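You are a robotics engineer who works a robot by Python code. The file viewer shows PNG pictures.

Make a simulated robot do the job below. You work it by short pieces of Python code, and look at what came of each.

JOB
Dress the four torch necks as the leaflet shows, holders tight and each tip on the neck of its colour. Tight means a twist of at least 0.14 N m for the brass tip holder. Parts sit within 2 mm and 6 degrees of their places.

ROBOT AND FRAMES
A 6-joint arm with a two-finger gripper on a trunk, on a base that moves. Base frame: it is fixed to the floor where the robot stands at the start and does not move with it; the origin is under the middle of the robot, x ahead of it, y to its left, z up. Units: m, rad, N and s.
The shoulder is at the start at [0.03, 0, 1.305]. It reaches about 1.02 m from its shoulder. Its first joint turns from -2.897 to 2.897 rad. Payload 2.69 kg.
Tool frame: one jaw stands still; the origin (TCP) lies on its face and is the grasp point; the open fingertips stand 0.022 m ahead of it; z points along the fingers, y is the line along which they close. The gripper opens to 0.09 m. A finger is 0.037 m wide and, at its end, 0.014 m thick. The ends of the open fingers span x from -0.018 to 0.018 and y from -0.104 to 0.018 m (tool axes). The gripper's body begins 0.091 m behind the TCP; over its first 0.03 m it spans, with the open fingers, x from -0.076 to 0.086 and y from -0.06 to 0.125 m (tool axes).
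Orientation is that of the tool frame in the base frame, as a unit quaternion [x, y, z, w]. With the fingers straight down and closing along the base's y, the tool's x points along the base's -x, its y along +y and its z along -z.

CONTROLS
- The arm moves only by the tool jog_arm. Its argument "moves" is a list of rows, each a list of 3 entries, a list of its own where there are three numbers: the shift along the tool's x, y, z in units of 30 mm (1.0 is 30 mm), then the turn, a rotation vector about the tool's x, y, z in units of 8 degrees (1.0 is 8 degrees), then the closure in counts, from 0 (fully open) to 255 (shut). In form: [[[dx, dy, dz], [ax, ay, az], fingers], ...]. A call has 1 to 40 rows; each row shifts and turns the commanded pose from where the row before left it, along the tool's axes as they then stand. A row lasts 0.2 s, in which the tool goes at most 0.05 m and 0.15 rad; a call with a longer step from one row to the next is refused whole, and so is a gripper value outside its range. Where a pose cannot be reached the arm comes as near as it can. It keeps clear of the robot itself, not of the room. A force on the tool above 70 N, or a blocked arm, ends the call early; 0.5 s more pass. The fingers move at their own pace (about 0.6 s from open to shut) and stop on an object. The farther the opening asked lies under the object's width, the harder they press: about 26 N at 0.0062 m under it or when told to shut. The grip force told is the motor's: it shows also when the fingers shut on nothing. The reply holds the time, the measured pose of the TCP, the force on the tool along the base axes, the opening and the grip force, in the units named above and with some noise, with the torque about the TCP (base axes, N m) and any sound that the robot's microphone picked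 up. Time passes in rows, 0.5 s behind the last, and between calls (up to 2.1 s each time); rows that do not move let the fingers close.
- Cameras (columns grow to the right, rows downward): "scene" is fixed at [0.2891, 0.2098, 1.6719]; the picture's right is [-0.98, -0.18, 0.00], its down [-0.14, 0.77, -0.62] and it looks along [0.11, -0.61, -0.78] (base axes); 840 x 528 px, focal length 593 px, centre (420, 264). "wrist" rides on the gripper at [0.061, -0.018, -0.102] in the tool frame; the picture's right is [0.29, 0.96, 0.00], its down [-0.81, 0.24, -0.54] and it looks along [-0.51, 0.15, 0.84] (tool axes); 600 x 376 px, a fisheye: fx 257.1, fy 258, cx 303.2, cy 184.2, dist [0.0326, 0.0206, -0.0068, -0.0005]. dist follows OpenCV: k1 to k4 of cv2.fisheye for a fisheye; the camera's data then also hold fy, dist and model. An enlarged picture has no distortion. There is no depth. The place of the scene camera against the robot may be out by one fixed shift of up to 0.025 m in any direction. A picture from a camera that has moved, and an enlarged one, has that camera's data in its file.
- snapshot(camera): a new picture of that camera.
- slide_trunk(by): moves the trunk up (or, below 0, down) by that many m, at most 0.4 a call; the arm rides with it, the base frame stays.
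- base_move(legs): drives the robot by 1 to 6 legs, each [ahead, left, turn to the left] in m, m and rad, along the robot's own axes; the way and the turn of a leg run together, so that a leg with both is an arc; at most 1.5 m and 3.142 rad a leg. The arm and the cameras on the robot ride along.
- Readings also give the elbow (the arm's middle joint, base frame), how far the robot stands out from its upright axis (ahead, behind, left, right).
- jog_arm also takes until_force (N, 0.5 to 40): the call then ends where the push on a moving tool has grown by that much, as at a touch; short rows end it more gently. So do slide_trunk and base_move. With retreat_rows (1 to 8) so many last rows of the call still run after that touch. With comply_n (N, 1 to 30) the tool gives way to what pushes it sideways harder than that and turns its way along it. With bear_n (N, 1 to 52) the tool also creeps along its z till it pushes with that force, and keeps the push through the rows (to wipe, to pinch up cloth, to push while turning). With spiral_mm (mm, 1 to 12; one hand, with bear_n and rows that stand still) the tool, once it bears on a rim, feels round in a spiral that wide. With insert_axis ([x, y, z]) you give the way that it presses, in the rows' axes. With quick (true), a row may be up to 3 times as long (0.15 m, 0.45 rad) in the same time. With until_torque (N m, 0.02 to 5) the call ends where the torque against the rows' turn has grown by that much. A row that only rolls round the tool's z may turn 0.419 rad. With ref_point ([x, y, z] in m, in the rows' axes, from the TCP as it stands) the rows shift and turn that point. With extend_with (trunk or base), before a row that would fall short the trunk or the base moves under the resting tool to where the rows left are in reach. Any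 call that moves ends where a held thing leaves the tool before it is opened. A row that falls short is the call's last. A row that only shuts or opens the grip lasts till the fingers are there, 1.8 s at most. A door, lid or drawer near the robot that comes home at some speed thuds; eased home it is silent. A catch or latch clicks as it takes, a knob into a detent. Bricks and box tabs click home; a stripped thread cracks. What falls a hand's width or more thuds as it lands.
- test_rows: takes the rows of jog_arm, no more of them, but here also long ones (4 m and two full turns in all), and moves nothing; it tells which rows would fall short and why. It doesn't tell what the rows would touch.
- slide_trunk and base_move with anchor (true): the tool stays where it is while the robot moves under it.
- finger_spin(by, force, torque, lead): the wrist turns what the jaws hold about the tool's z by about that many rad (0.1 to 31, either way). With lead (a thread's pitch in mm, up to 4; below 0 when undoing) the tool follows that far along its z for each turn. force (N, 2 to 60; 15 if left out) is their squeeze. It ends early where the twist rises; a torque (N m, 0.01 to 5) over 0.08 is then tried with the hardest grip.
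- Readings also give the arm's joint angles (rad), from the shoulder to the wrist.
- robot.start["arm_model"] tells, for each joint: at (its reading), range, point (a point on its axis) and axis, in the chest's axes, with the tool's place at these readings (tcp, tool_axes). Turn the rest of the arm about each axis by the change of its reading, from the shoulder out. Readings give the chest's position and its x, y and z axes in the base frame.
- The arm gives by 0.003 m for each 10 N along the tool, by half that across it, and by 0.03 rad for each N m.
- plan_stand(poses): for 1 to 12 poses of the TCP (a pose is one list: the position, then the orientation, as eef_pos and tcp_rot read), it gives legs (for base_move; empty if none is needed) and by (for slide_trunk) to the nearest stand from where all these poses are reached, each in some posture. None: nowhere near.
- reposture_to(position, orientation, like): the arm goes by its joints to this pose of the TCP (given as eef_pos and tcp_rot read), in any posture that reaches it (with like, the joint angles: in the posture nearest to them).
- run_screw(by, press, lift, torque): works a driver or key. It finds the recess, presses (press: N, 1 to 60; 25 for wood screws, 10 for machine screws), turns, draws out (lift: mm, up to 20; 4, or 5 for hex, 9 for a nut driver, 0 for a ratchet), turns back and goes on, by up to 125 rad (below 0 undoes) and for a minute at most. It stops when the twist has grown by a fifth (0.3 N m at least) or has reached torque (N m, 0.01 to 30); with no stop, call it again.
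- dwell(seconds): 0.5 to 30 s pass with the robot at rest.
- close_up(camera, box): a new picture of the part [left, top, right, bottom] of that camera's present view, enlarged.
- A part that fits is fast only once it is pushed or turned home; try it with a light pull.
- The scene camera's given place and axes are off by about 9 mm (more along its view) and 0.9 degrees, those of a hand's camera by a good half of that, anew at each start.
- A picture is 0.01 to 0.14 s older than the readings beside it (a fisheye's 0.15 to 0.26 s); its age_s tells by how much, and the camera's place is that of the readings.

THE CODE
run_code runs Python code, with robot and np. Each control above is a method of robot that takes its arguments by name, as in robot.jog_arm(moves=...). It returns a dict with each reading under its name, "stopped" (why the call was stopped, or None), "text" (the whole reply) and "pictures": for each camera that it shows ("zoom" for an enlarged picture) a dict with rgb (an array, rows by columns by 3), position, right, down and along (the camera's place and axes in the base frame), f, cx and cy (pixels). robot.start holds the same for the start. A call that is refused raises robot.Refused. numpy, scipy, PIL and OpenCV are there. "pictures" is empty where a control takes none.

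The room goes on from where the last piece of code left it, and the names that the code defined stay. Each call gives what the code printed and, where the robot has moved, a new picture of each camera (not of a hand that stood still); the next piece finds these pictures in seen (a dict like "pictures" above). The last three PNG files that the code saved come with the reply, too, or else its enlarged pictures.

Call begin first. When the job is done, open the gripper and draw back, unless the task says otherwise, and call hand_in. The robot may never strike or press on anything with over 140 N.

Request:
begin()

```text
The code runs in /workdir/runs/start0.
time_s: 0.0
eef_pos: [0.0591, -0.4594, 1.1346]
tcp_rot: [0.0, 1.0, 0.001, 0.0]
contact_force: [0.6, -0.3, 1.0]
torque: [-0.01, 0.0, 0.01]
gripper_width: 0.09
grasp_force: 0.0
joint angles: [1.51, 0.436, 0.0, 2.086, 0.0, 0.618, -1.51]
elbow: [0.0424, -0.2062, 1.6571]
trunk travel left (down, up): [-0.374, 0.166]
robot x, y, heading: [-0.0008, 0.0, -0.0]
stands out: [0.27, 0.27, 0.27, 0.566]
chest position: [0.0014, -0.0014, 1.3039]
chest axes: [[1.0, 0.0, -0.0005], [0.0, 1.0, 0.0024], [0.0005, -0.0024, 1.0]]
at 0 s; pictures: scene, wrist
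```

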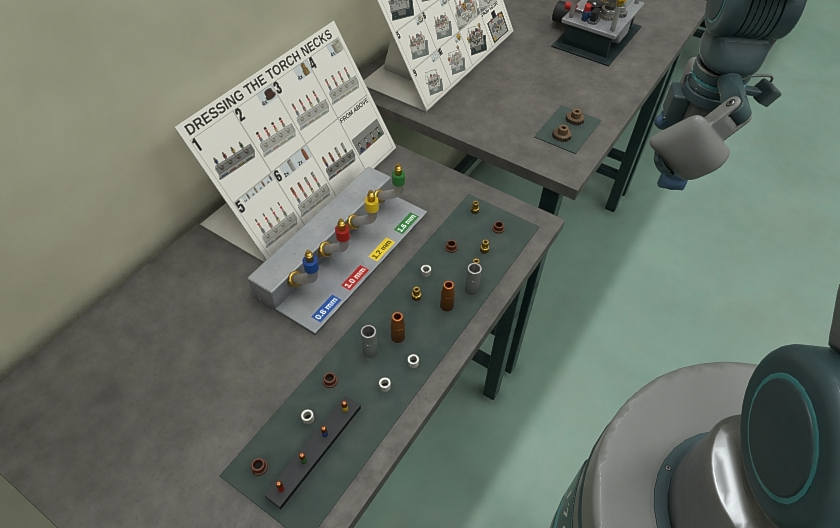

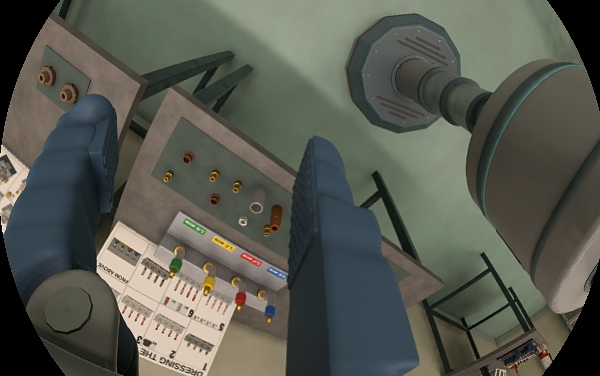

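```python
import json
print({k:v for k,v in robot.start.items() if k not in('pictures',)})
for k,p in robot.start['pictures'].items():
    print(k,{a:b for a,b in p.items() if a!='rgb'})
r=robot.close_up(camera='scene',box=[170,10,400,270])
print(r['text'])
r=robot.close_up(camera='scene',box=[240,150,440,340])
r=robot.close_up(camera='scene',box=[210,180,550,528])
```

```text
{'stopped': None, 'text': 'time_s: 0.0\neef_pos: [0.0591, -0.4594, 1.1346]\ntcp_rot: [0.0, 1.0, 0.001, 0.0]\ncontact_force: [0.6, -0.3, 1.0]\ntorque: [-0.01, 0.0, 0.01]\ngripper_width: 0.09\ngrasp_force: 0.0\njoint angles: [1.51, 0.436, 0.0, 2.086, 0.0, 0.618, -1.51]\nelbow: [0.0424, -0.2062, 1.6571]\ntrunk travel left (down, up): [-0.374, 0.166]\nrobot x, y, heading: [-0.0008, 0.0, -0.0]\nstands out: [0.27, 0.27, 0.27, 0.566]\nchest position: [0.0014, -0.0014, 1.3039]\nchest axes: [[1.0, 0.0, -0.0005], [0.0, 1.0, 0.0024], [0.0005, -0.0024, 1.0]]', 'time_s': 0.0, 'eef_pos': [0.0591, -0.4594, 1.1346], 'tcp_rot': [0.0, 1.0, 0.001, 0.0], 'contact_force': [0.6, -0.3, 1.0], 'torque': [-0.01, 0.0, 0.01], 'gripper_width': 0.09, 'grasp_force': 0.0, 'joint angles': [1.51, 0.436, 0.0, 2.086, 0.0, 0.618, -1.51], 'elbow': [0.0424, -0.2062, 1.6571], 'trunk travel left (down, up)': [-0.374, 0.166], 'robot x, y, heading': [-0.0008, 0.0, -0.0], 'stands out': [0.27, 0.27, 0.27, 0.566], 'chest position': [0.0014, -0.0014, 1.3039], 'chest axes': [[1.0, 0.0, -0.0005], [0.0, 1.0, 0.0024], [0.0005, -0.0024, 1.0]], 'arm_model': {'at': [1.50971, 0.43651, 0.0, 2.08602, -0.00017, 0.61767, -1.50954], 'range': [[-2.86234, 2.86234], [-1.46608, 2.05949], [0.0, 0.0], [0.03491, 2.56563], [-2.86234, 2.86234], [-2.00713, 2.00713], [-3.00197, 3.00197]], 'point': [[0.0294, 0.0027, -0.1724], [0.0293, 0.0031, 0.0007], [0.0324, -0.048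, 0.1111], [0.0417, -0.2029, 0.352], [0.048, -0.3047, 0.2777], [0.0571, -0.4526, 0.0707], [0.0572, -0.4529, 0.0007]], 'axis': [[0.0005, -0.0024, -1.0], [0.9981, 0.061, 0.0004], [0.0, 0.0, 0.0], [0.9981, 0.061, 0.0004], [0.0358, -0.5812, -0.813], [0.9981, 0.0612, 0.0003], [0.0005, -0.0038, -1.0]], 'slides': [False, False, False, False, False, False, False], 'tcp': [0.0572, -0.4535, -0.1673], 'tool_axes': [[-1.0, 0.0, -0.0005], [0.0, 1.0, -0.0038], [0.0005, -0.0038, -1.0]]}}
scene {'position': array([0.2891, 0.2098, 1.6719]), 'right': array([-0.9836, -0.1805,  0.    ]), 'down': array([-0.1414,  0.7704, -0.6217]), 'along': array([ 0.1123, -0.6115, -0.7832]), 'f': 593.0, 'cx': 420.0, 'cy': 264.0, 'age_s': 0.081}
wrist {'position': array([-0.0032, -0.4772,  1.2359]), 'right': array([-0.2895,  0.9572,  0.002 ]), 'down': array([0.8087, 0.2434, 0.5355]), 'along': array([ 0.5121,  0.1567, -0.8445]), 'f': 257.1, 'cx': 303.2, 'cy': 184.2, 'fy': 258.0, 'dist': array([ 0.0326,  0.0206, -0.0068, -0.0005]), 'model': 'fisheye', 'age_s': 0.215}
2.03 times; it has an f, cx and cy of its own
at 0 s; pictures: 002_zoom.png, 003_zoom.png, 004_zoom.png
```

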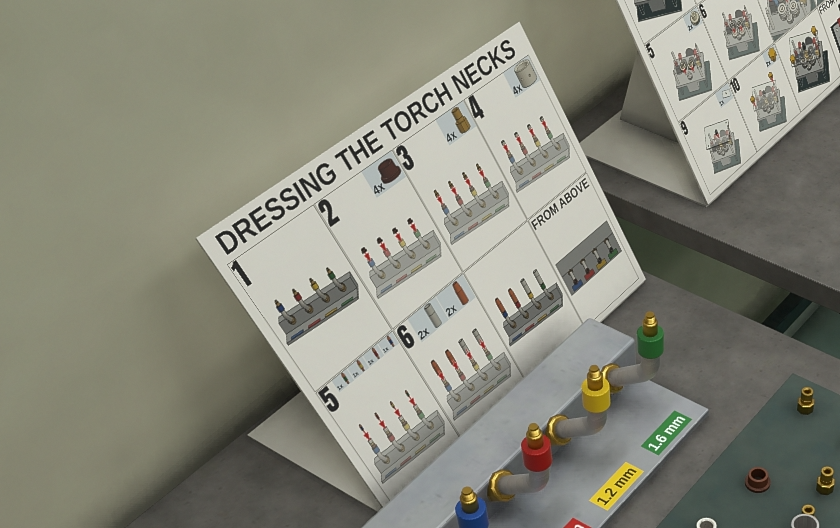

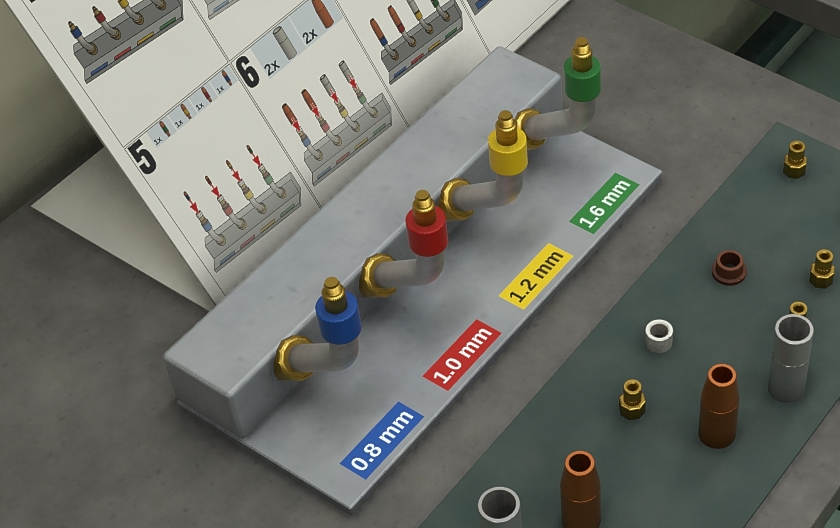

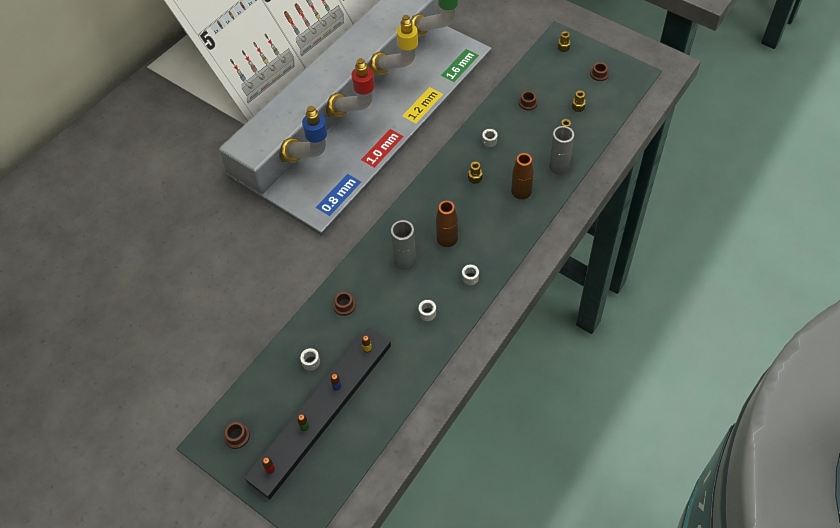

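```python
r=robot.close_up(camera='scene',box=[230,35,370,123])
r=robot.close_up(camera='scene',box=[200,100,340,188])
r=robot.close_up(camera='scene',box=[228,150,368,250])
```

```text
at 0 s; pictures: 005_zoom.png, 006_zoom.png, 007_zoom.png
```

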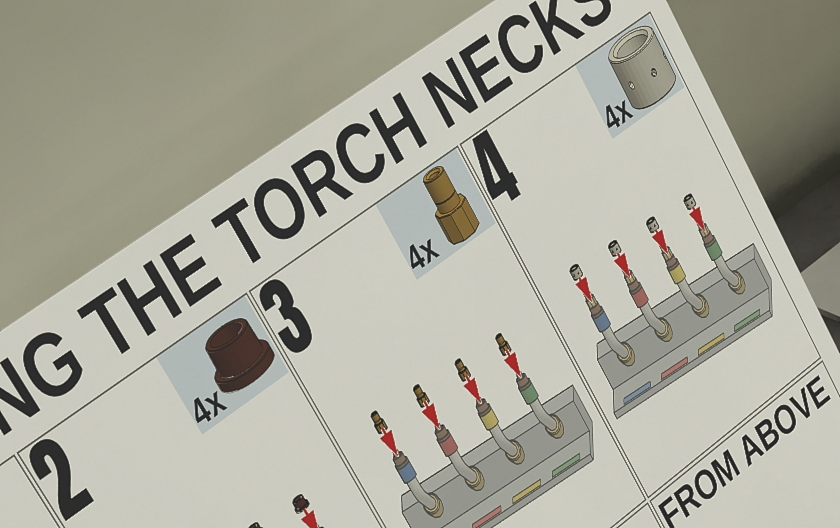

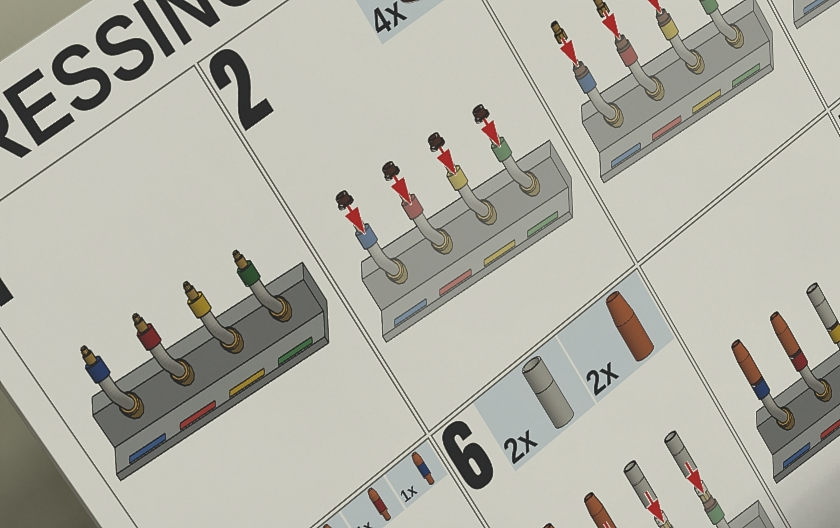

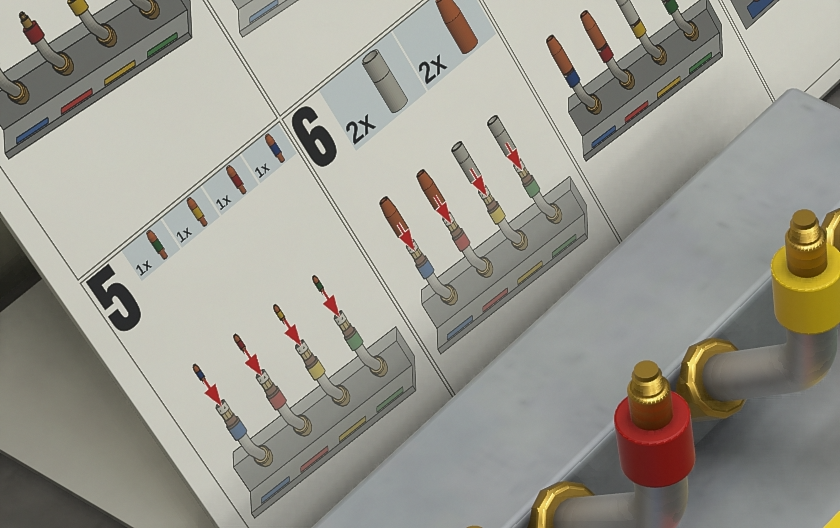

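```python
r=robot.close_up(camera='scene',box=[280,105,400,195])
r=robot.close_up(camera='scene',box=[400,190,540,320])
r=robot.close_up(camera='scene',box=[240,380,400,515])
```

```text
at 0 s; pictures: 008_zoom.png, 009_zoom.png, 010_zoom.png
```

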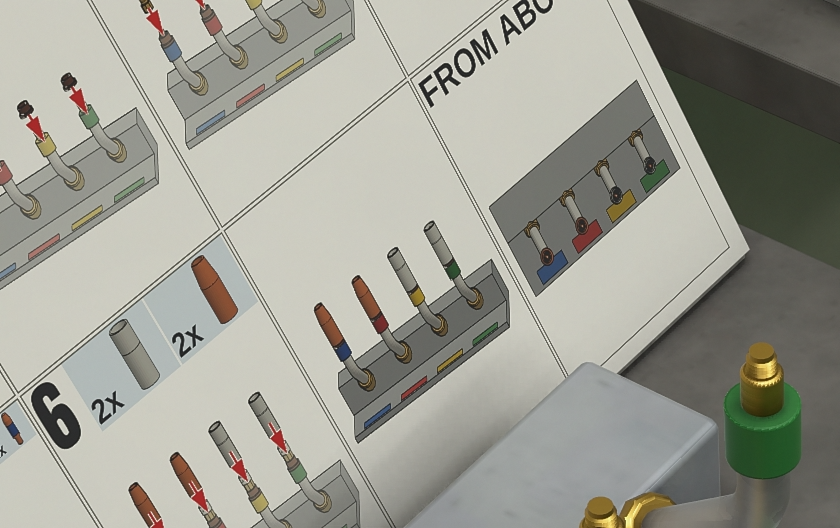

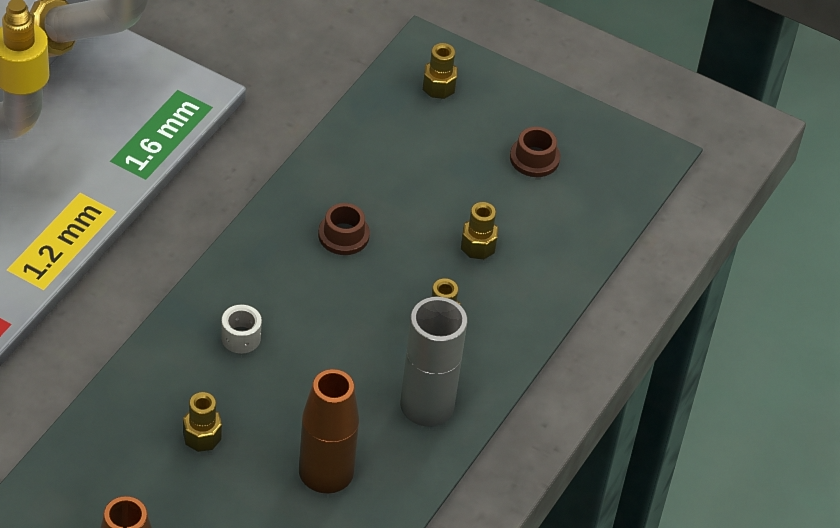

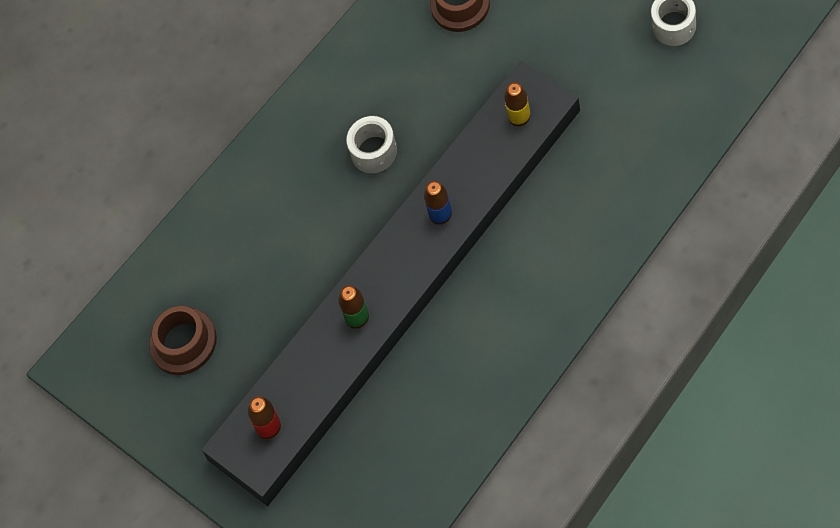

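```python
import cv2
from scipy.spatial.transform import Rotation as Rot
from PIL import Image
np.set_printoptions(precision=4,suppress=True,linewidth=150)
def ray(p,u,v):
    if p.get('model')=='fisheye':
        K=np.array([[p['f'],0,p['cx']],[0,p['fy'],p['cy']],[0,0,1.]])
        xy=cv2.fisheye.undistortPoints(np.array([[[u,v]]],float),K,np.array(p['dist'],float))[0,0]
    else:
        xy=[(u-p['cx'])/p['f'],(v-p['cy'])/p.get('fy',p['f'])]
    d=xy[0]*np.array(p['right'])+xy[1]*np.array(p['down'])+np.array(p['along'])
    return np.array(p['position']),d/np.linalg.norm(d)
def proj(p,X):
    d=np.array(X)-p['position']
    c=np.array([d@p['right'],d@p['down'],d@p['along']])
    if p.get('model')=='fisheye':
        r=np.hypot(c[0],c[1]);th=np.arctan2(r,c[2]);k=p['dist']
        td=th*(1+k[0]*th**2+k[1]*th**4+k[2]*th**6+k[3]*th**8)
        return np.array([p['cx']+p['f']*td*c[0]/r,p['cy']+p['fy']*td*c[1]/r])
    return np.array([p['cx']+p['f']*c[0]/c[2],p['cy']+p.get('fy',p['f'])*c[1]/c[2]])
def tri(rays):
    A=np.zeros((3,3));b=np.zeros(3)
    for o,d in rays:
        M=np.eye(3)-np.outer(d,d);A+=M;b+=M@o
    X=np.linalg.solve(A,b)
    return X,[round(float(np.linalg.norm(np.cross(X-o,d))),4) for o,d in rays]
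def onz(p,u,v,z):
    o,d=ray(p,u,v);return o+d*(z-o[2])/d[2]
S0=robot.start['pictures']['scene'];W0=robot.start['pictures']['wrist']
for n,a,b in [('green',(399,166),(172,276)),('yellow',(372,192),(206,292)),('red',(341,221),(241,306)),('blue',(308,253),(269,320)),
  ('matcorner',(471,194),(152,174)),('matcorner2',(539,225),(182,117)),('tablecorner',(564,220),(175,85)),('ins',(498,227),(188,158)),('dif',(426,270),(243,221))]:
    print(n,tri([ray(S0,*a),ray(W0,*b)]))
r=robot.close_up(camera='wrist',box=[130,100,330,340])
print({a:b for a,b in r['pictures']['zoom'].items() if a!='rgb'}, r['pictures']['zoom']['rgb'].shape)
```

```text
green (array([ 0.4827, -0.615 ,  0.9206]), [0.0115, 0.0115])
yellow (array([ 0.5174, -0.5391,  0.9175]), [0.0099, 0.0099])
red (array([ 0.5529, -0.457 ,  0.9155]), [0.0063, 0.0063])
blue (array([ 0.5896, -0.3794,  0.9169]), [0.0092, 0.0092])
matcorner (array([ 0.3517, -0.7299,  0.7584]), [0.0121, 0.0121])
matcorner2 (array([ 0.1998, -0.6685,  0.7486]), [0.0089, 0.0089])
tablecorner (array([ 0.1439, -0.7024,  0.733 ]), [0.0044, 0.0044])
ins (array([ 0.2848, -0.6415,  0.758 ]), [0.0109, 0.0109])
dif (array([ 0.4111, -0.493 ,  0.7696]), [0.0104, 0.0104])
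{'position': array([-0.0032, -0.4772,  1.2359]), 'right': array([-0.2895,  0.9572,  0.002 ]), 'down': array([0.8087, 0.2434, 0.5355]), 'along': array([ 0.5121,  0.1567, -0.8445]), 'f': 503.6, 'cx': 494.8, 'cy': 197.2, 'age_s': 0.215} (600, 600, 3)
at 0 s; pictures: 011_zoom.png
```

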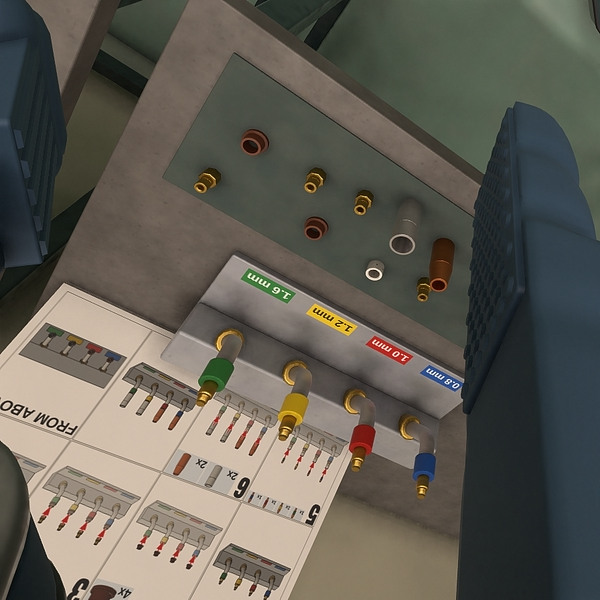

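```python
P0={'h1':(475,210),'i1':(498,229),'i2':(451,248),'h2':(485,249),'h3':(475,268),'nS1':(473,288),'d1':(426,273),'h4':(416,296),'nC1':(447,305),'nC2':(397,337),'nS2':(370,351),'d2':(413,363),'d3':(384,386),'i3':(330,382),'d4':(307,418),'i4':(259,468),'tY':(345,411),'tB':(324,436),'tG':(303,462),'tR':(280,491)}
R0={k:onz(S0,*v,0.753) for k,v in P0.items()}
for k,v in R0.items():print(k,v)
for n,a in [('tablecorner',(564,220)),('table edge',(350,527)),('plate',(314,333)),('plate',(427,211)),('leaf',(396,146)),('leaf',(266,260))]: print(n,onz(S0,*a,0.75))
print(robot.start['arm_model'])
```

```text
h1 [ 0.332  -0.6734  0.753 ]
i1 [ 0.2784 -0.6281  0.753 ]
i2 [ 0.3667 -0.5596  0.753 ]
h2 [ 0.2988 -0.5694  0.753 ]
h3 [ 0.3126 -0.5173  0.753 ]
nS1 [ 0.3103 -0.4682  0.753 ]
d1 [ 0.4053 -0.4877  0.753 ]
h4 [ 0.4143 -0.43    0.753 ]
nC1 [ 0.3533 -0.4202  0.753 ]
nC2 [ 0.4313 -0.3349  0.753 ]
nS2 [ 0.4725 -0.298   0.753 ]
d2 [ 0.393  -0.2882  0.753 ]
d3 [ 0.4332 -0.236   0.753 ]
i3 [ 0.5256 -0.2267  0.753 ]
d4 [ 0.5449 -0.157   0.753 ]
i4 [ 0.5939 -0.0643  0.753 ]
tY [ 0.4868 -0.1801  0.753 ]
tB [ 0.5089 -0.1324  0.753 ]
tG [ 0.5295 -0.0857  0.753 ]
tR [ 0.5504 -0.0367  0.753 ]
tablecorner [ 0.1439 -0.6814  0.75  ]
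table edge [ 0.4334 -0.0066  0.75  ]
plate [ 0.5818 -0.3178  0.75  ]
plate [ 0.4327 -0.6549  0.75  ]
leaf [ 0.5411 -0.8491  0.75  ]
leaf [ 0.7254 -0.4645  0.75  ]
{'at': [1.50971, 0.43651, 0.0, 2.08602, -0.00017, 0.61767, -1.50954], 'range': [[-2.86234, 2.86234], [-1.46608, 2.05949], [0.0, 0.0], [0.03491, 2.56563], [-2.86234, 2.86234], [-2.00713, 2.00713], [-3.00197, 3.00197]], 'point': [[0.0294, 0.0027, -0.1724], [0.0293, 0.0031, 0.0007], [0.0324, -0.048, 0.1111], [0.0417, -0.2029, 0.352], [0.048, -0.3047, 0.2777], [0.0571, -0.4526, 0.0707], [0.0572, -0.4529, 0.0007]], 'axis': [[0.0005, -0.0024, -1.0], [0.9981, 0.061, 0.0004], [0.0, 0.0, 0.0], [0.9981, 0.061, 0.0004], [0.0358, -0.5812, -0.813], [0.9981, 0.0612, 0.0003], [0.0005, -0.0038, -1.0]], 'slides': [False, False, False, False, False, False, False], 'tcp': [0.0572, -0.4535, -0.1673], 'tool_axes': [[-1.0, 0.0, -0.0005], [0.0, 1.0, -0.0038], [0.0005, -0.0038, -1.0]]}
at 0 s; pictures: none, as the robot has not moved
```

```python
U=np.array([0.919,-0.394,0]);U/=np.linalg.norm(U);V=np.array([-U[1],U[0],0]);Z=np.array([0,0,1.])
r=robot.base_move(legs=[[-0.03,-0.175,0]])
print(r['text'])
last=r
r=robot.slide_trunk(by=-0.06)
print(r['text'])
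```

```text
time_s: 1.9
eef_pos: [0.0294, -0.6361, 1.1346]
tcp_rot: [-0.001, 1.0, 0.002, -0.001]
contact_force: [-1.1, -0.3, -0.3]
torque: [0.0, -0.03, 0.01]
gripper_width: 0.09
grasp_force: 0.1
joint angles: [1.508, 0.44, 0.0, 2.082, -0.002, 0.62, -1.508]
elbow: [0.0118, -0.3847, 1.6583]
trunk travel left (down, up): [-0.374, 0.166]
robot x, y, heading: [-0.0294, -0.1749, -0.0]
stands out: [0.27, 0.27, 0.27, 0.567]
chest position: [-0.0285, -0.1803, 1.3053]
chest axes: [[1.0, 0.0015, -0.0005], [-0.0015, 1.0, 0.0029], [0.0005, -0.0029, 1.0]]
time_s: 3.2
eef_pos: [0.0298, -0.6364, 1.0755]
tcp_rot: [-0.001, 1.0, 0.001, -0.001]
contact_force: [0.0, 0.1, -0.2]
torque: [-0.03, 0.01, 0.01]
gripper_width: 0.09
grasp_force: 0.1
joint angles: [1.51, 0.44, 0.0, 2.08, 0.0, 0.62, -1.51]
elbow: [0.0133, -0.3837, 1.5976]
trunk travel left (down, up): [-0.314, 0.226]
robot x, y, heading: [-0.0294, -0.1746, -0.0]
stands out: [0.27, 0.27, 0.27, 0.567]
chest position: [-0.0287, -0.1795, 1.2459]
chest axes: [[1.0, 0.0015, -0.0005], [-0.0015, 1.0, 0.0022], [0.0005, -0.0022, 1.0]]
at 3 s; pictures: scene, wrist
```

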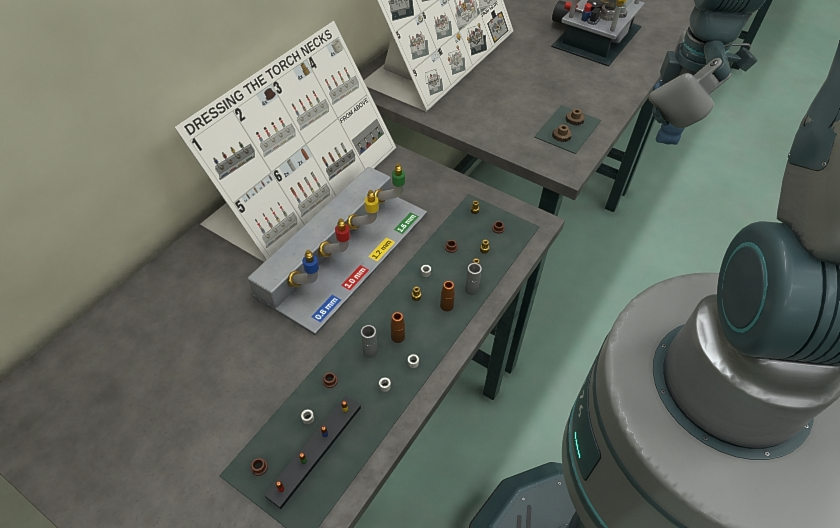

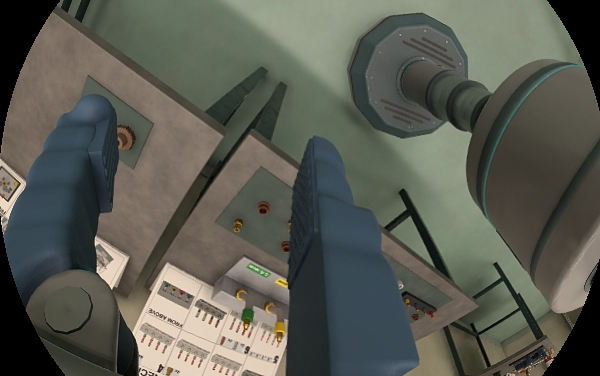

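```python
YAW0=np.arctan2(U[1],U[0])
def Rd(deg=0):
    a=YAW0+np.radians(deg)
    return Rot.from_euler('z',a).as_matrix()@np.diag([-1.,1,-1])
st={'r':r,'g':0}
def upd(r): st['r']=r; return r
def pose(r=None):
    r=r or st['r']
    return np.array(r['eef_pos']),Rot.from_quat(r['tcp_rot']).as_matrix()
def rows_to(p0,R0,p1,R1,g,step=0.03,astep=0.12):
    rv=Rot.from_matrix(R0.T@R1).as_rotvec()
    n=int(max(1,np.ceil(np.linalg.norm(p1-p0)/step),np.ceil(np.linalg.norm(rv)/astep)))
    rows=[];R=R0.copy()
    for i in range(n):
        d=R.T@(p1-p0)/n
        rows.append([(d/0.03).tolist(),(rv/n/np.radians(8)).tolist(),g])
        R=R@Rot.from_rotvec(rv/n).as_matrix()
    return rows
def brief(r):
    return f"t={r['time_s']} p={r['eef_pos']} F={r['contact_force']} T={r['torque']} w={r['gripper_width']} gf={r['grasp_force']} stop={r['stopped']}"
def goto(p1,R1=None,g=None,step=0.03,show=True,**kw):
    p0,R0=pose()
    if R1 is None:R1=R0
    if g is not None: st['g']=g
    rows=rows_to(p0,R0,np.array(p1,float),R1,st['g'],step)
    r=upd(robot.jog_arm(moves=rows,**kw))
    if show: print(brief(r))
    return r
def uv(u,v,z): return u*U+v*V+z*Z
def touv(p): return np.array([p@U,p@V,p[2]])
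for k,v in R0.items():print(k,touv(v))
r=goto(uv(0.50,-0.40,1.04),Rd(0))
print(r['text'])
print(r.keys())
```

```text
h1 [ 0.5705 -0.4881  0.753 ]
i1 [ 0.5033 -0.4676  0.753 ]
i2 [ 0.5575 -0.3698  0.753 ]
h2 [ 0.4989 -0.4056  0.753 ]
h3 [ 0.4911 -0.3523  0.753 ]
nS1 [ 0.4697 -0.3081  0.753 ]
d1 [ 0.5646 -0.2885  0.753 ]
h4 [ 0.5503 -0.232   0.753 ]
nC1 [ 0.4903 -0.247   0.753 ]
nC2 [ 0.5284 -0.1379  0.753 ]
nS2 [ 0.5517 -0.0878  0.753 ]
d2 [ 0.4748 -0.1101  0.753 ]
d3 [ 0.4912 -0.0462  0.753 ]
i3 [ 0.5724 -0.0012  0.753 ]
d4 [0.5627 0.0705 0.753 ]
i4 [0.5712 0.1749 0.753 ]
tY [0.5184 0.0263 0.753 ]
tB [0.5199 0.0789 0.753 ]
tG [0.5204 0.1298 0.753 ]
tR [0.5203 0.1831 0.753 ]
t=6.2 p=[0.3033, -0.5635, 1.0405] F=[0.0, 0.2, 1.0] T=[0.03, -0.01, 0.02] w=0.09 gf=0.0 stop=None
time_s: 6.2
eef_pos: [0.3033, -0.5635, 1.0405]
tcp_rot: [0.201, 0.98, 0.0, 0.0]
contact_force: [0.0, 0.2, 1.0]
torque: [0.03, -0.01, 0.02]
gripper_width: 0.09
grasp_force: 0.0
joint angles: [0.911, 0.552, 0.0, 1.998, 0.002, 0.59, -0.506]
elbow: [0.1559, -0.3695, 1.569]
joints allow a turn about the tool's z of: [3.491, -2.443]
trunk travel left (down, up): [-0.314, 0.226]
robot x, y, heading: [-0.0294, -0.1747, -0.0]
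stands out: [0.461, 0.27, 0.27, 0.492]
chest position: [-0.027, -0.179, 1.2455]
chest axes: [[1.0, 0.0016, -0.0019], [-0.0016, 1.0, 0.002], [0.0019, -0.002, 1.0]]
dict_keys(['stopped', 'text', 'time_s', 'eef_pos', 'tcp_rot', 'contact_force', 'torque', 'gripper_width', 'grasp_force', 'joint angles', 'elbow', "joints allow a turn about the tool's z of", 'trunk travel left (down, up)', 'robot x, y, heading', 'stands out', 'chest position', 'chest axes', 'pictures'])
at 6 s; pictures: scene, wrist
```

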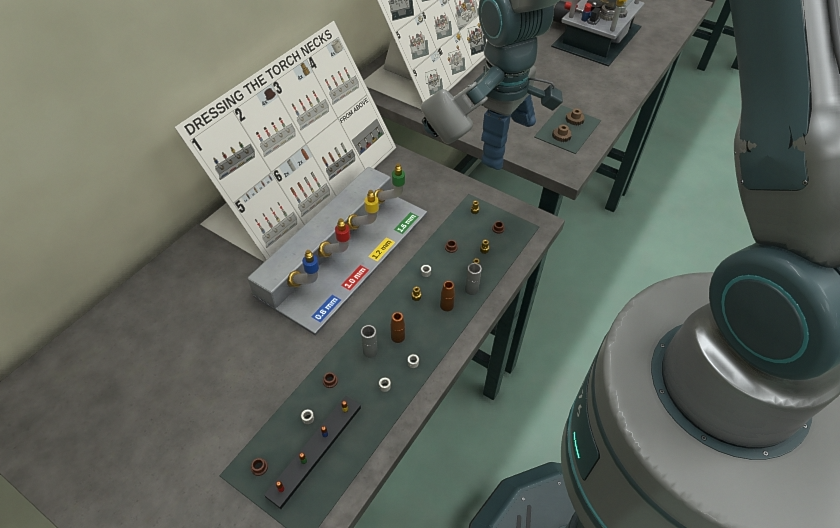

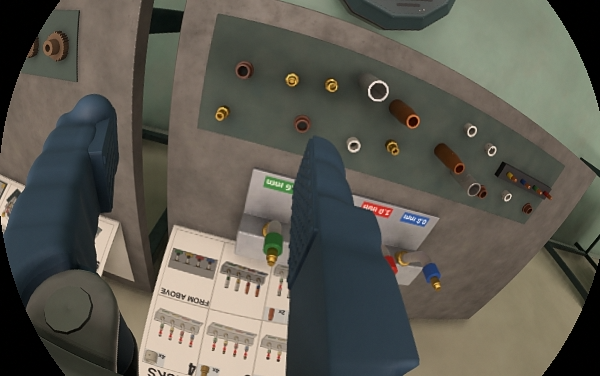

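```python
r=robot.close_up(camera='scene',box=[400,0,600,190])
p,R=pose()
for t in [(0,0,0),(0,0,0.022),(0.061,-0.018,-0.102),(-0.076,0.125,-0.091),(-0.076,-0.06,-0.091),(0.086,0.125,-0.091),(0,-0.09,0.022)]:
    print(t,proj(r['pictures']['zoom'],p+R@np.array(t)))
r=robot.close_up(camera='wrist',box=[180,10,480,200])
```

```text
(0, 0, 0) [411.3122 384.6183]
(0, 0, 0.022) [407.5801 413.5683]
(0.061, -0.018, -0.102) [547.7368 256.6929]
(-0.076, 0.125, -0.091) [184.5727 324.7689]
(-0.076, -0.06, -0.091) [362.4625 157.4788]
(0.086, 0.125, -0.091) [460.4892 440.3703]
(0, -0.09, 0.022) [477.5292 334.3145]
at 6 s; pictures: 017_zoom.png, 018_zoom.png
```

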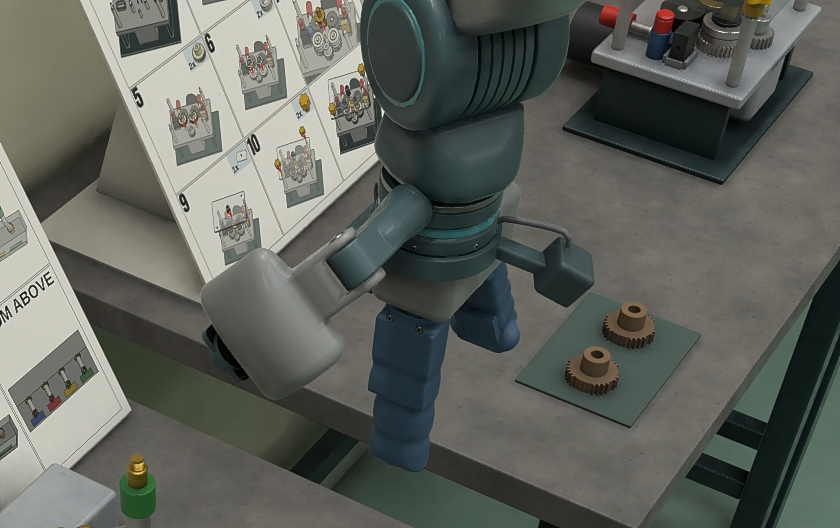

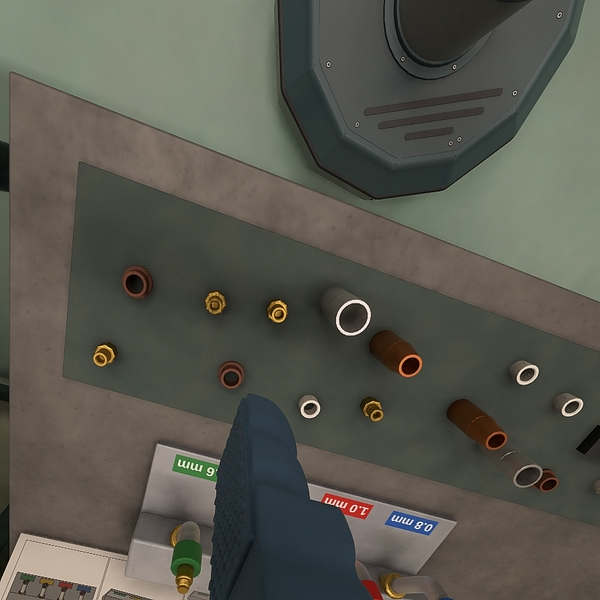

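```python
Rs=np.column_stack([-S0['along'],-S0['right'],S0['down']]);Rs=Rot.from_matrix(Rs).as_matrix()
p0,R0_=pose()
rows=rows_to(p0,R0_,np.array([0.37,-0.24,1.10]),Rs,0)
print(robot.test_rows(moves=rows)['text'])
```

```text
every row is in reach
at 6 s; pictures: scene, wrist
```

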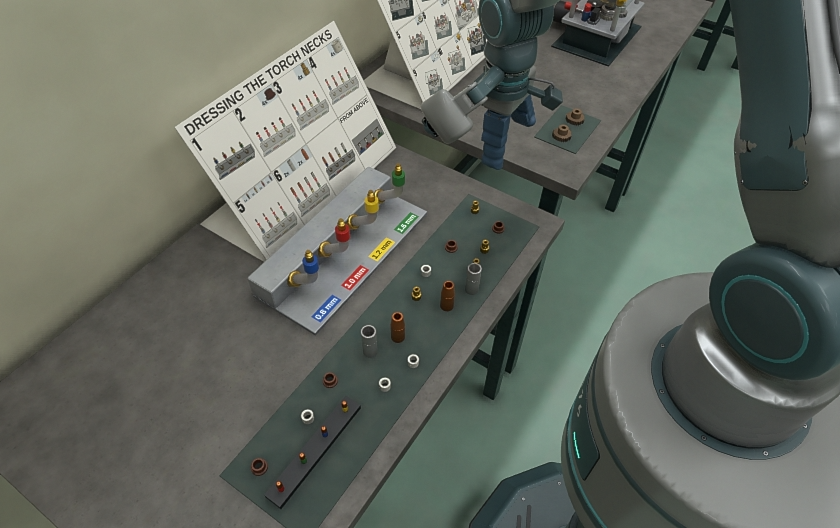

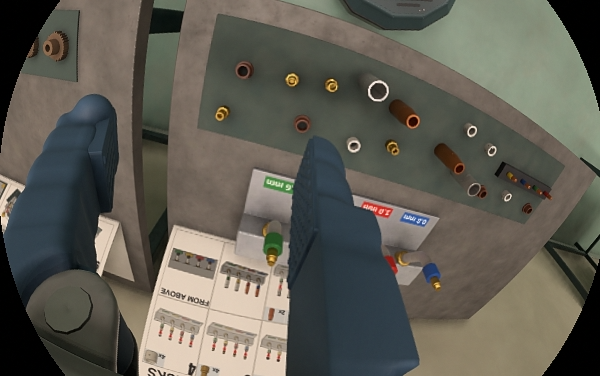

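```python
r=goto([0.37,-0.24,1.10],Rs)
def grip(g,n=1,show=True):
    st['g']=g
    r=upd(robot.jog_arm(moves=[[[0,0,0],[0,0,0],g]]*n))
    if show:print(brief(r))
    return r
def save(im,name): Image.fromarray(np.ascontiguousarray(im)).save(name)
ims=[];side={}
for g in [0,170,215,255]:
    r=grip(g)
    z=robot.close_up(camera='scene',box=[320,140,540,320])['pictures']['zoom']
    side[g]=(z,r)
    ims.append(z['rgb'])
save(np.vstack([np.hstack(ims[:2]),np.hstack(ims[2:])]),'side.png')
```

```text
t=9.0 p=[0.3684, -0.2405, 1.1005] F=[-0.3, -0.9, 0.1] T=[-0.01, -0.02, 0.04] w=0.09 gf=0.0 stop=None
t=9.3 p=[0.3685, -0.2406, 1.1001] F=[0.4, 0.1, 0.4] T=[-0.01, 0.01, 0.0] w=0.09 gf=0.2 stop=None
t=10.3 p=[0.3688, -0.2418, 1.0996] F=[0.5, 0.6, -0.3] T=[0.0, 0.01, -0.02] w=0.0297 gf=0.0 stop=None
t=10.9 p=[0.3696, -0.2395, 1.0997] F=[0.9, 0.5, 0.5] T=[0.01, -0.03, 0.0] w=0.0135 gf=0.0 stop=None
t=11.5 p=[0.3696, -0.2396, 1.0997] F=[-0.5, 0.3, 0.0] T=[0.0, 0.0, -0.01] w=0.0001 gf=20.9 stop=None
at 12 s; pictures: scene, wrist, side.png
```

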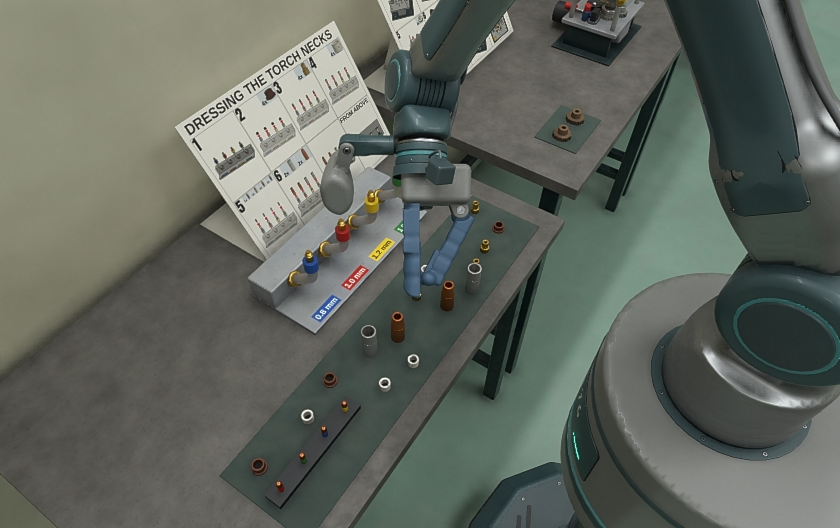

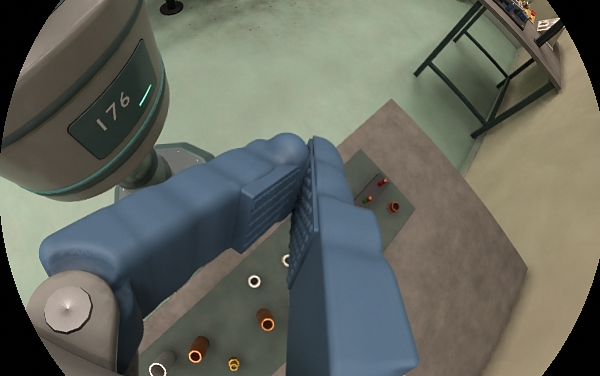

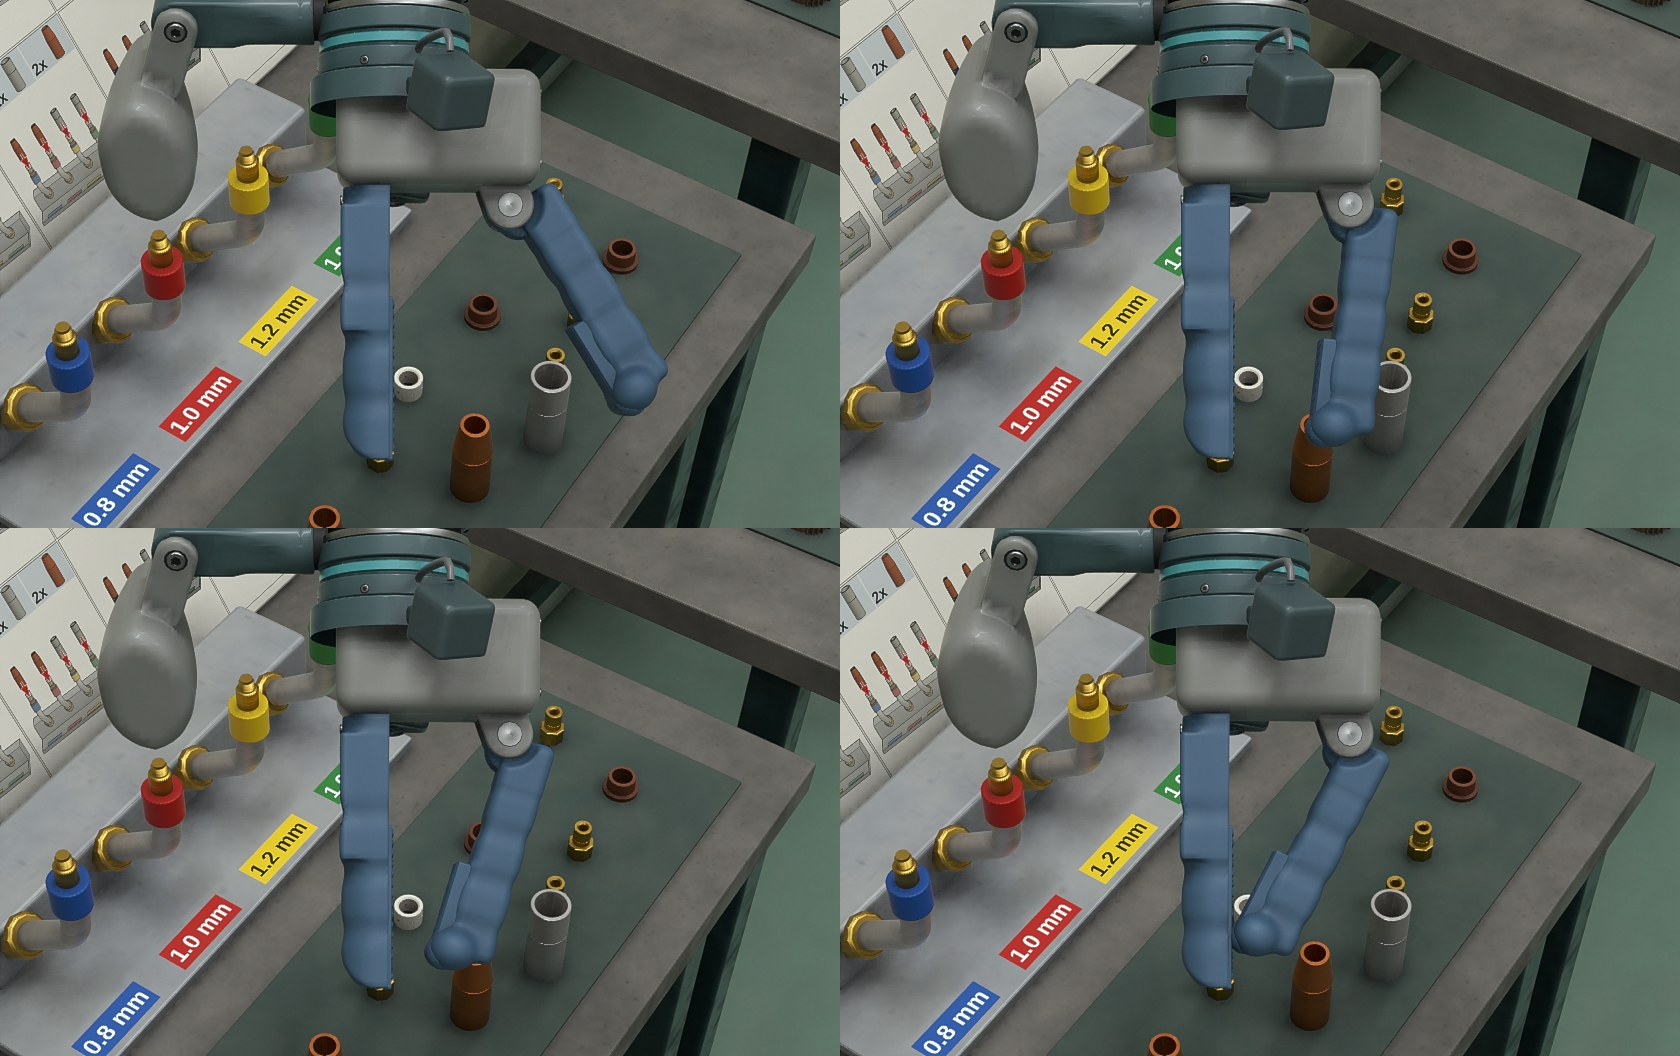

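```python
def zoom_at(cam,X,half,pic=None):
    if pic is None:
        pic=S0 if cam=='scene' else robot.snapshot(camera='wrist')['pictures']['wrist']
    u,v=proj(pic,X)
    H,W=pic['rgb'].shape[:2]
    hx=half*(W/H if cam=='scene' else 1)
    b=[max(0,u-hx),max(0,v-half),min(W,u+hx),min(H,v+half)]
    return robot.close_up(camera=cam,box=[int(round(x)) for x in b])['pictures']['zoom']
PS=np.array([0.34,-0.10,1.27])
r=goto(PS,Rs,g=205)
ims=[];views=[]
for a in [0,45,90,-60]:
    r=goto(PS,Rs@Rot.from_euler('z',a,degrees=True).as_matrix())
    p,R=pose()
    z=zoom_at('scene',p+R@np.array([0,-0.015,-0.01]),48)
    views.append((z,p,R));ims.append(z['rgb'])
save(np.vstack([np.hstack(ims[:2]),np.hstack(ims[2:])]),'side.png')
print(z['f'],np.linalg.norm(p-z['position']))
```

```text
t=14.2 p=[0.3357, -0.1007, 1.2695] F=[0.6, 0.8, 0.9] T=[-0.02, 0.01, 0.03] w=0.0179 gf=0.0 stop=None
t=14.8 p=[0.3415, -0.0995, 1.2702] F=[0.7, 0.3, 0.4] T=[-0.02, 0.02, -0.01] w=0.0179 gf=0.0 stop=None
t=16.6 p=[0.3412, -0.0998, 1.2697] F=[0.9, 0.5, -0.2] T=[-0.04, 0.03, 0.0] w=0.0179 gf=0.1 stop=None
t=18.3 p=[0.3414, -0.0995, 1.2712] F=[0.5, 0.1, 0.5] T=[0.0, -0.05, -0.01] w=0.0179 gf=0.0 stop=None
t=23.2 p=[0.3376, -0.0999, 1.2708] F=[0.3, -0.7, 0.0] T=[-0.01, 0.0, -0.02] w=0.0179 gf=0.0 stop=None
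3255.5 0.5090653690833821
at 23 s; pictures: scene, wrist, side.png
```

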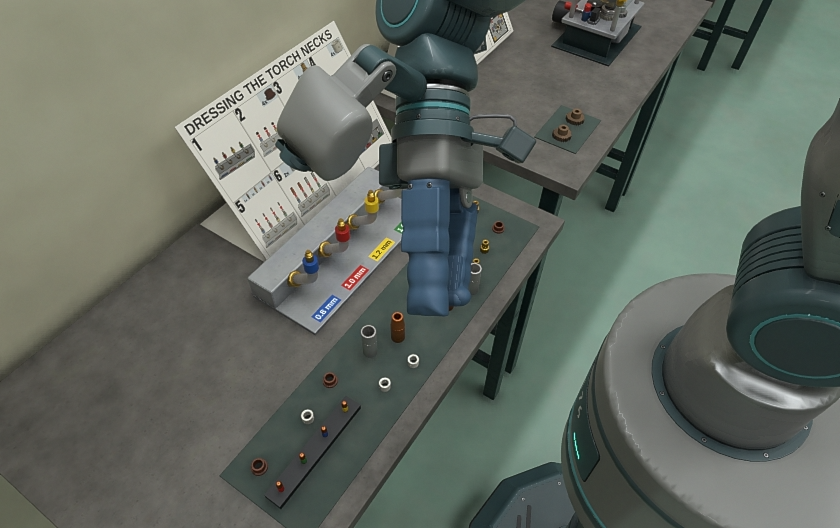

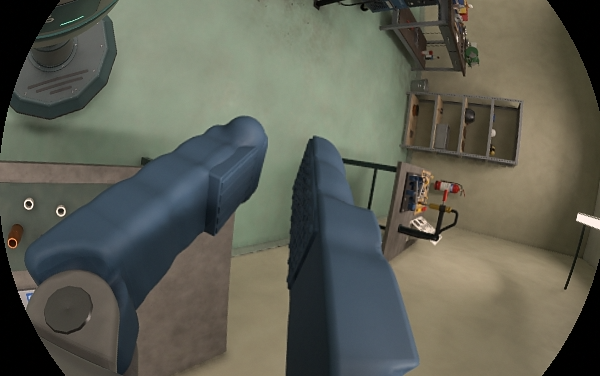

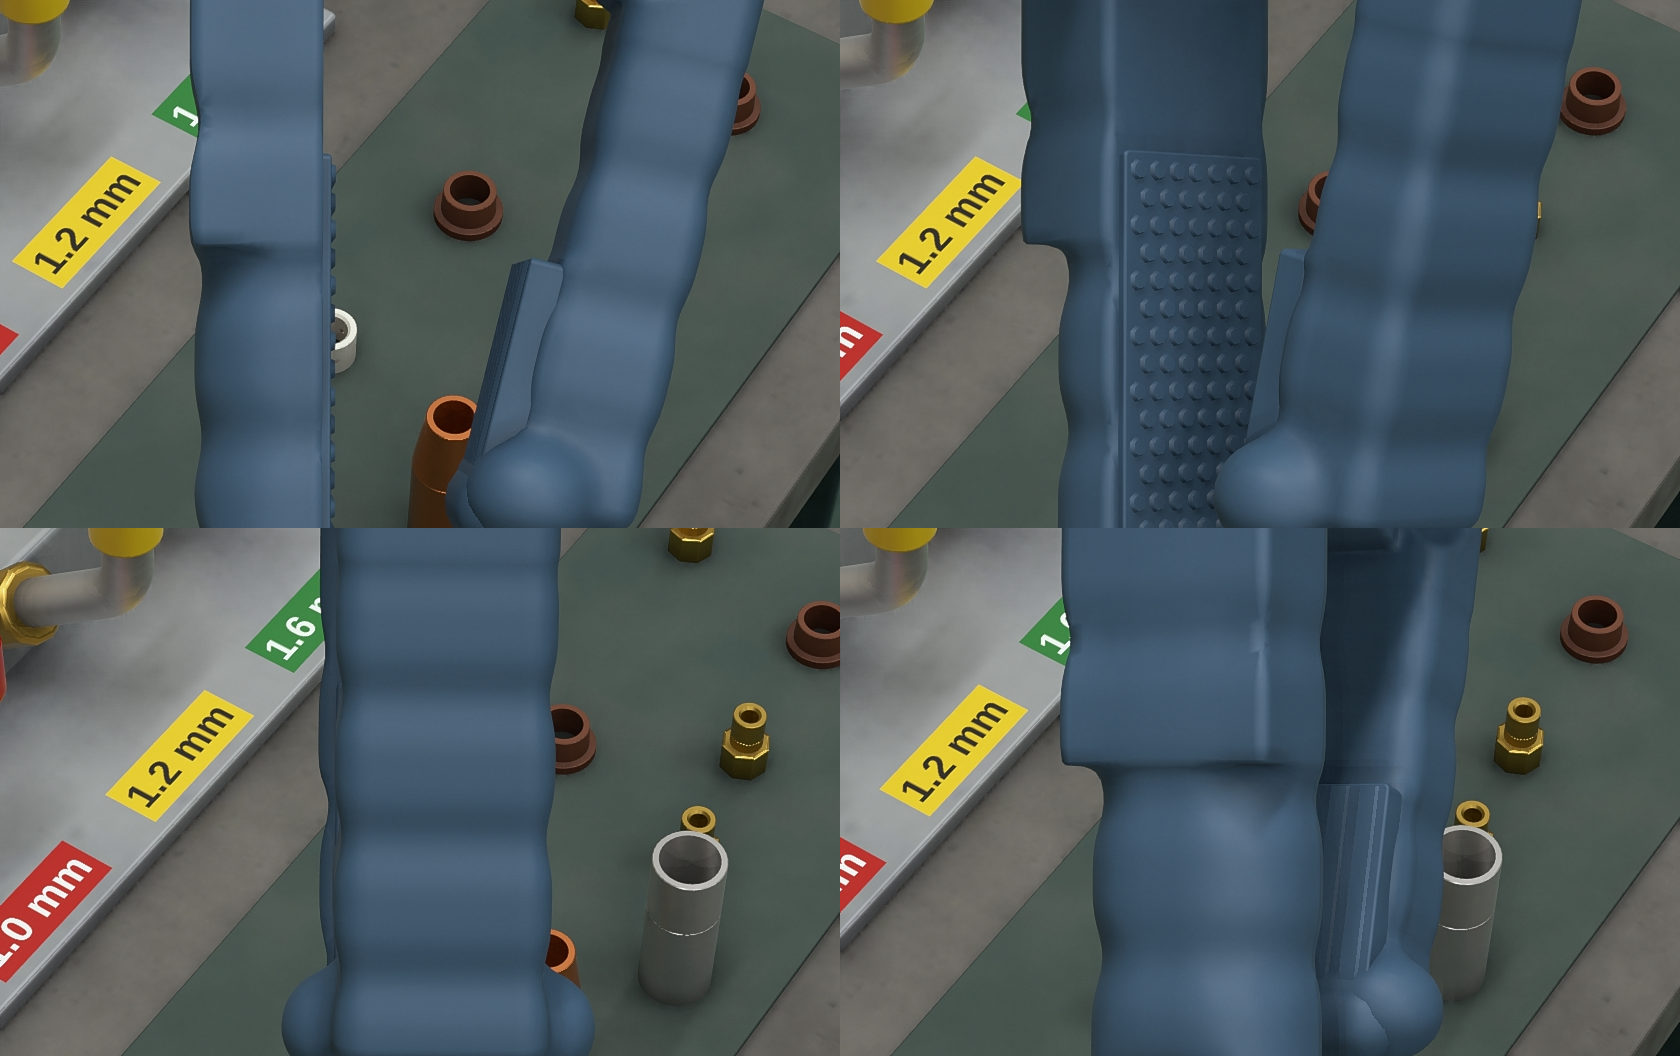

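```python
ims=[];views=[]
for a in [-60,0,50,90]:
    r=goto(PS,Rs@Rot.from_euler('z',a,degrees=True).as_matrix())
    p,R=pose()
    z=zoom_at('scene',p+R@np.array([0,-0.015,0.022]),44)
    views.append((z,p,R));ims.append(z['rgb'])
    print(proj(z,p),proj(z,p+R@np.array([0,0,0.022])))
save(np.vstack([np.hstack(ims[:2]),np.hstack(ims[2:])]),'side.png')
print(z['f'],np.linalg.norm(p-z['position']))
```

```text
t=23.8 p=[0.3425, -0.1018, 1.2704] F=[-0.6, -0.2, -0.6] T=[0.04, 0.03, -0.02] w=0.0179 gf=0.0 stop=None
[367.8974 115.9608] [367.2857 269.1393]
t=26.0 p=[0.3393, -0.0985, 1.2676] F=[-0.8, 0.4, 0.1] T=[0.01, 0.02, -0.01] w=0.0179 gf=0.1 stop=None
[313.6806 112.9491] [314.1069 266.1641]
t=28.1 p=[0.3392, -0.1004, 1.2722] F=[-0.3, -0.8, -0.2] T=[0.01, -0.01, -0.02] w=0.0179 gf=0.2 stop=None
[346.9798 107.0155] [347.6857 261.0063]
t=29.6 p=[0.3397, -0.1004, 1.2687] F=[-0.4, -0.2, 0.3] T=[-0.02, -0.01, 0.0] w=0.0179 gf=0.1 stop=None
[421.2996 103.5756] [420.9836 256.7035]
3557.8 0.511228559452619
at 30 s; pictures: scene, wrist, side.png
```

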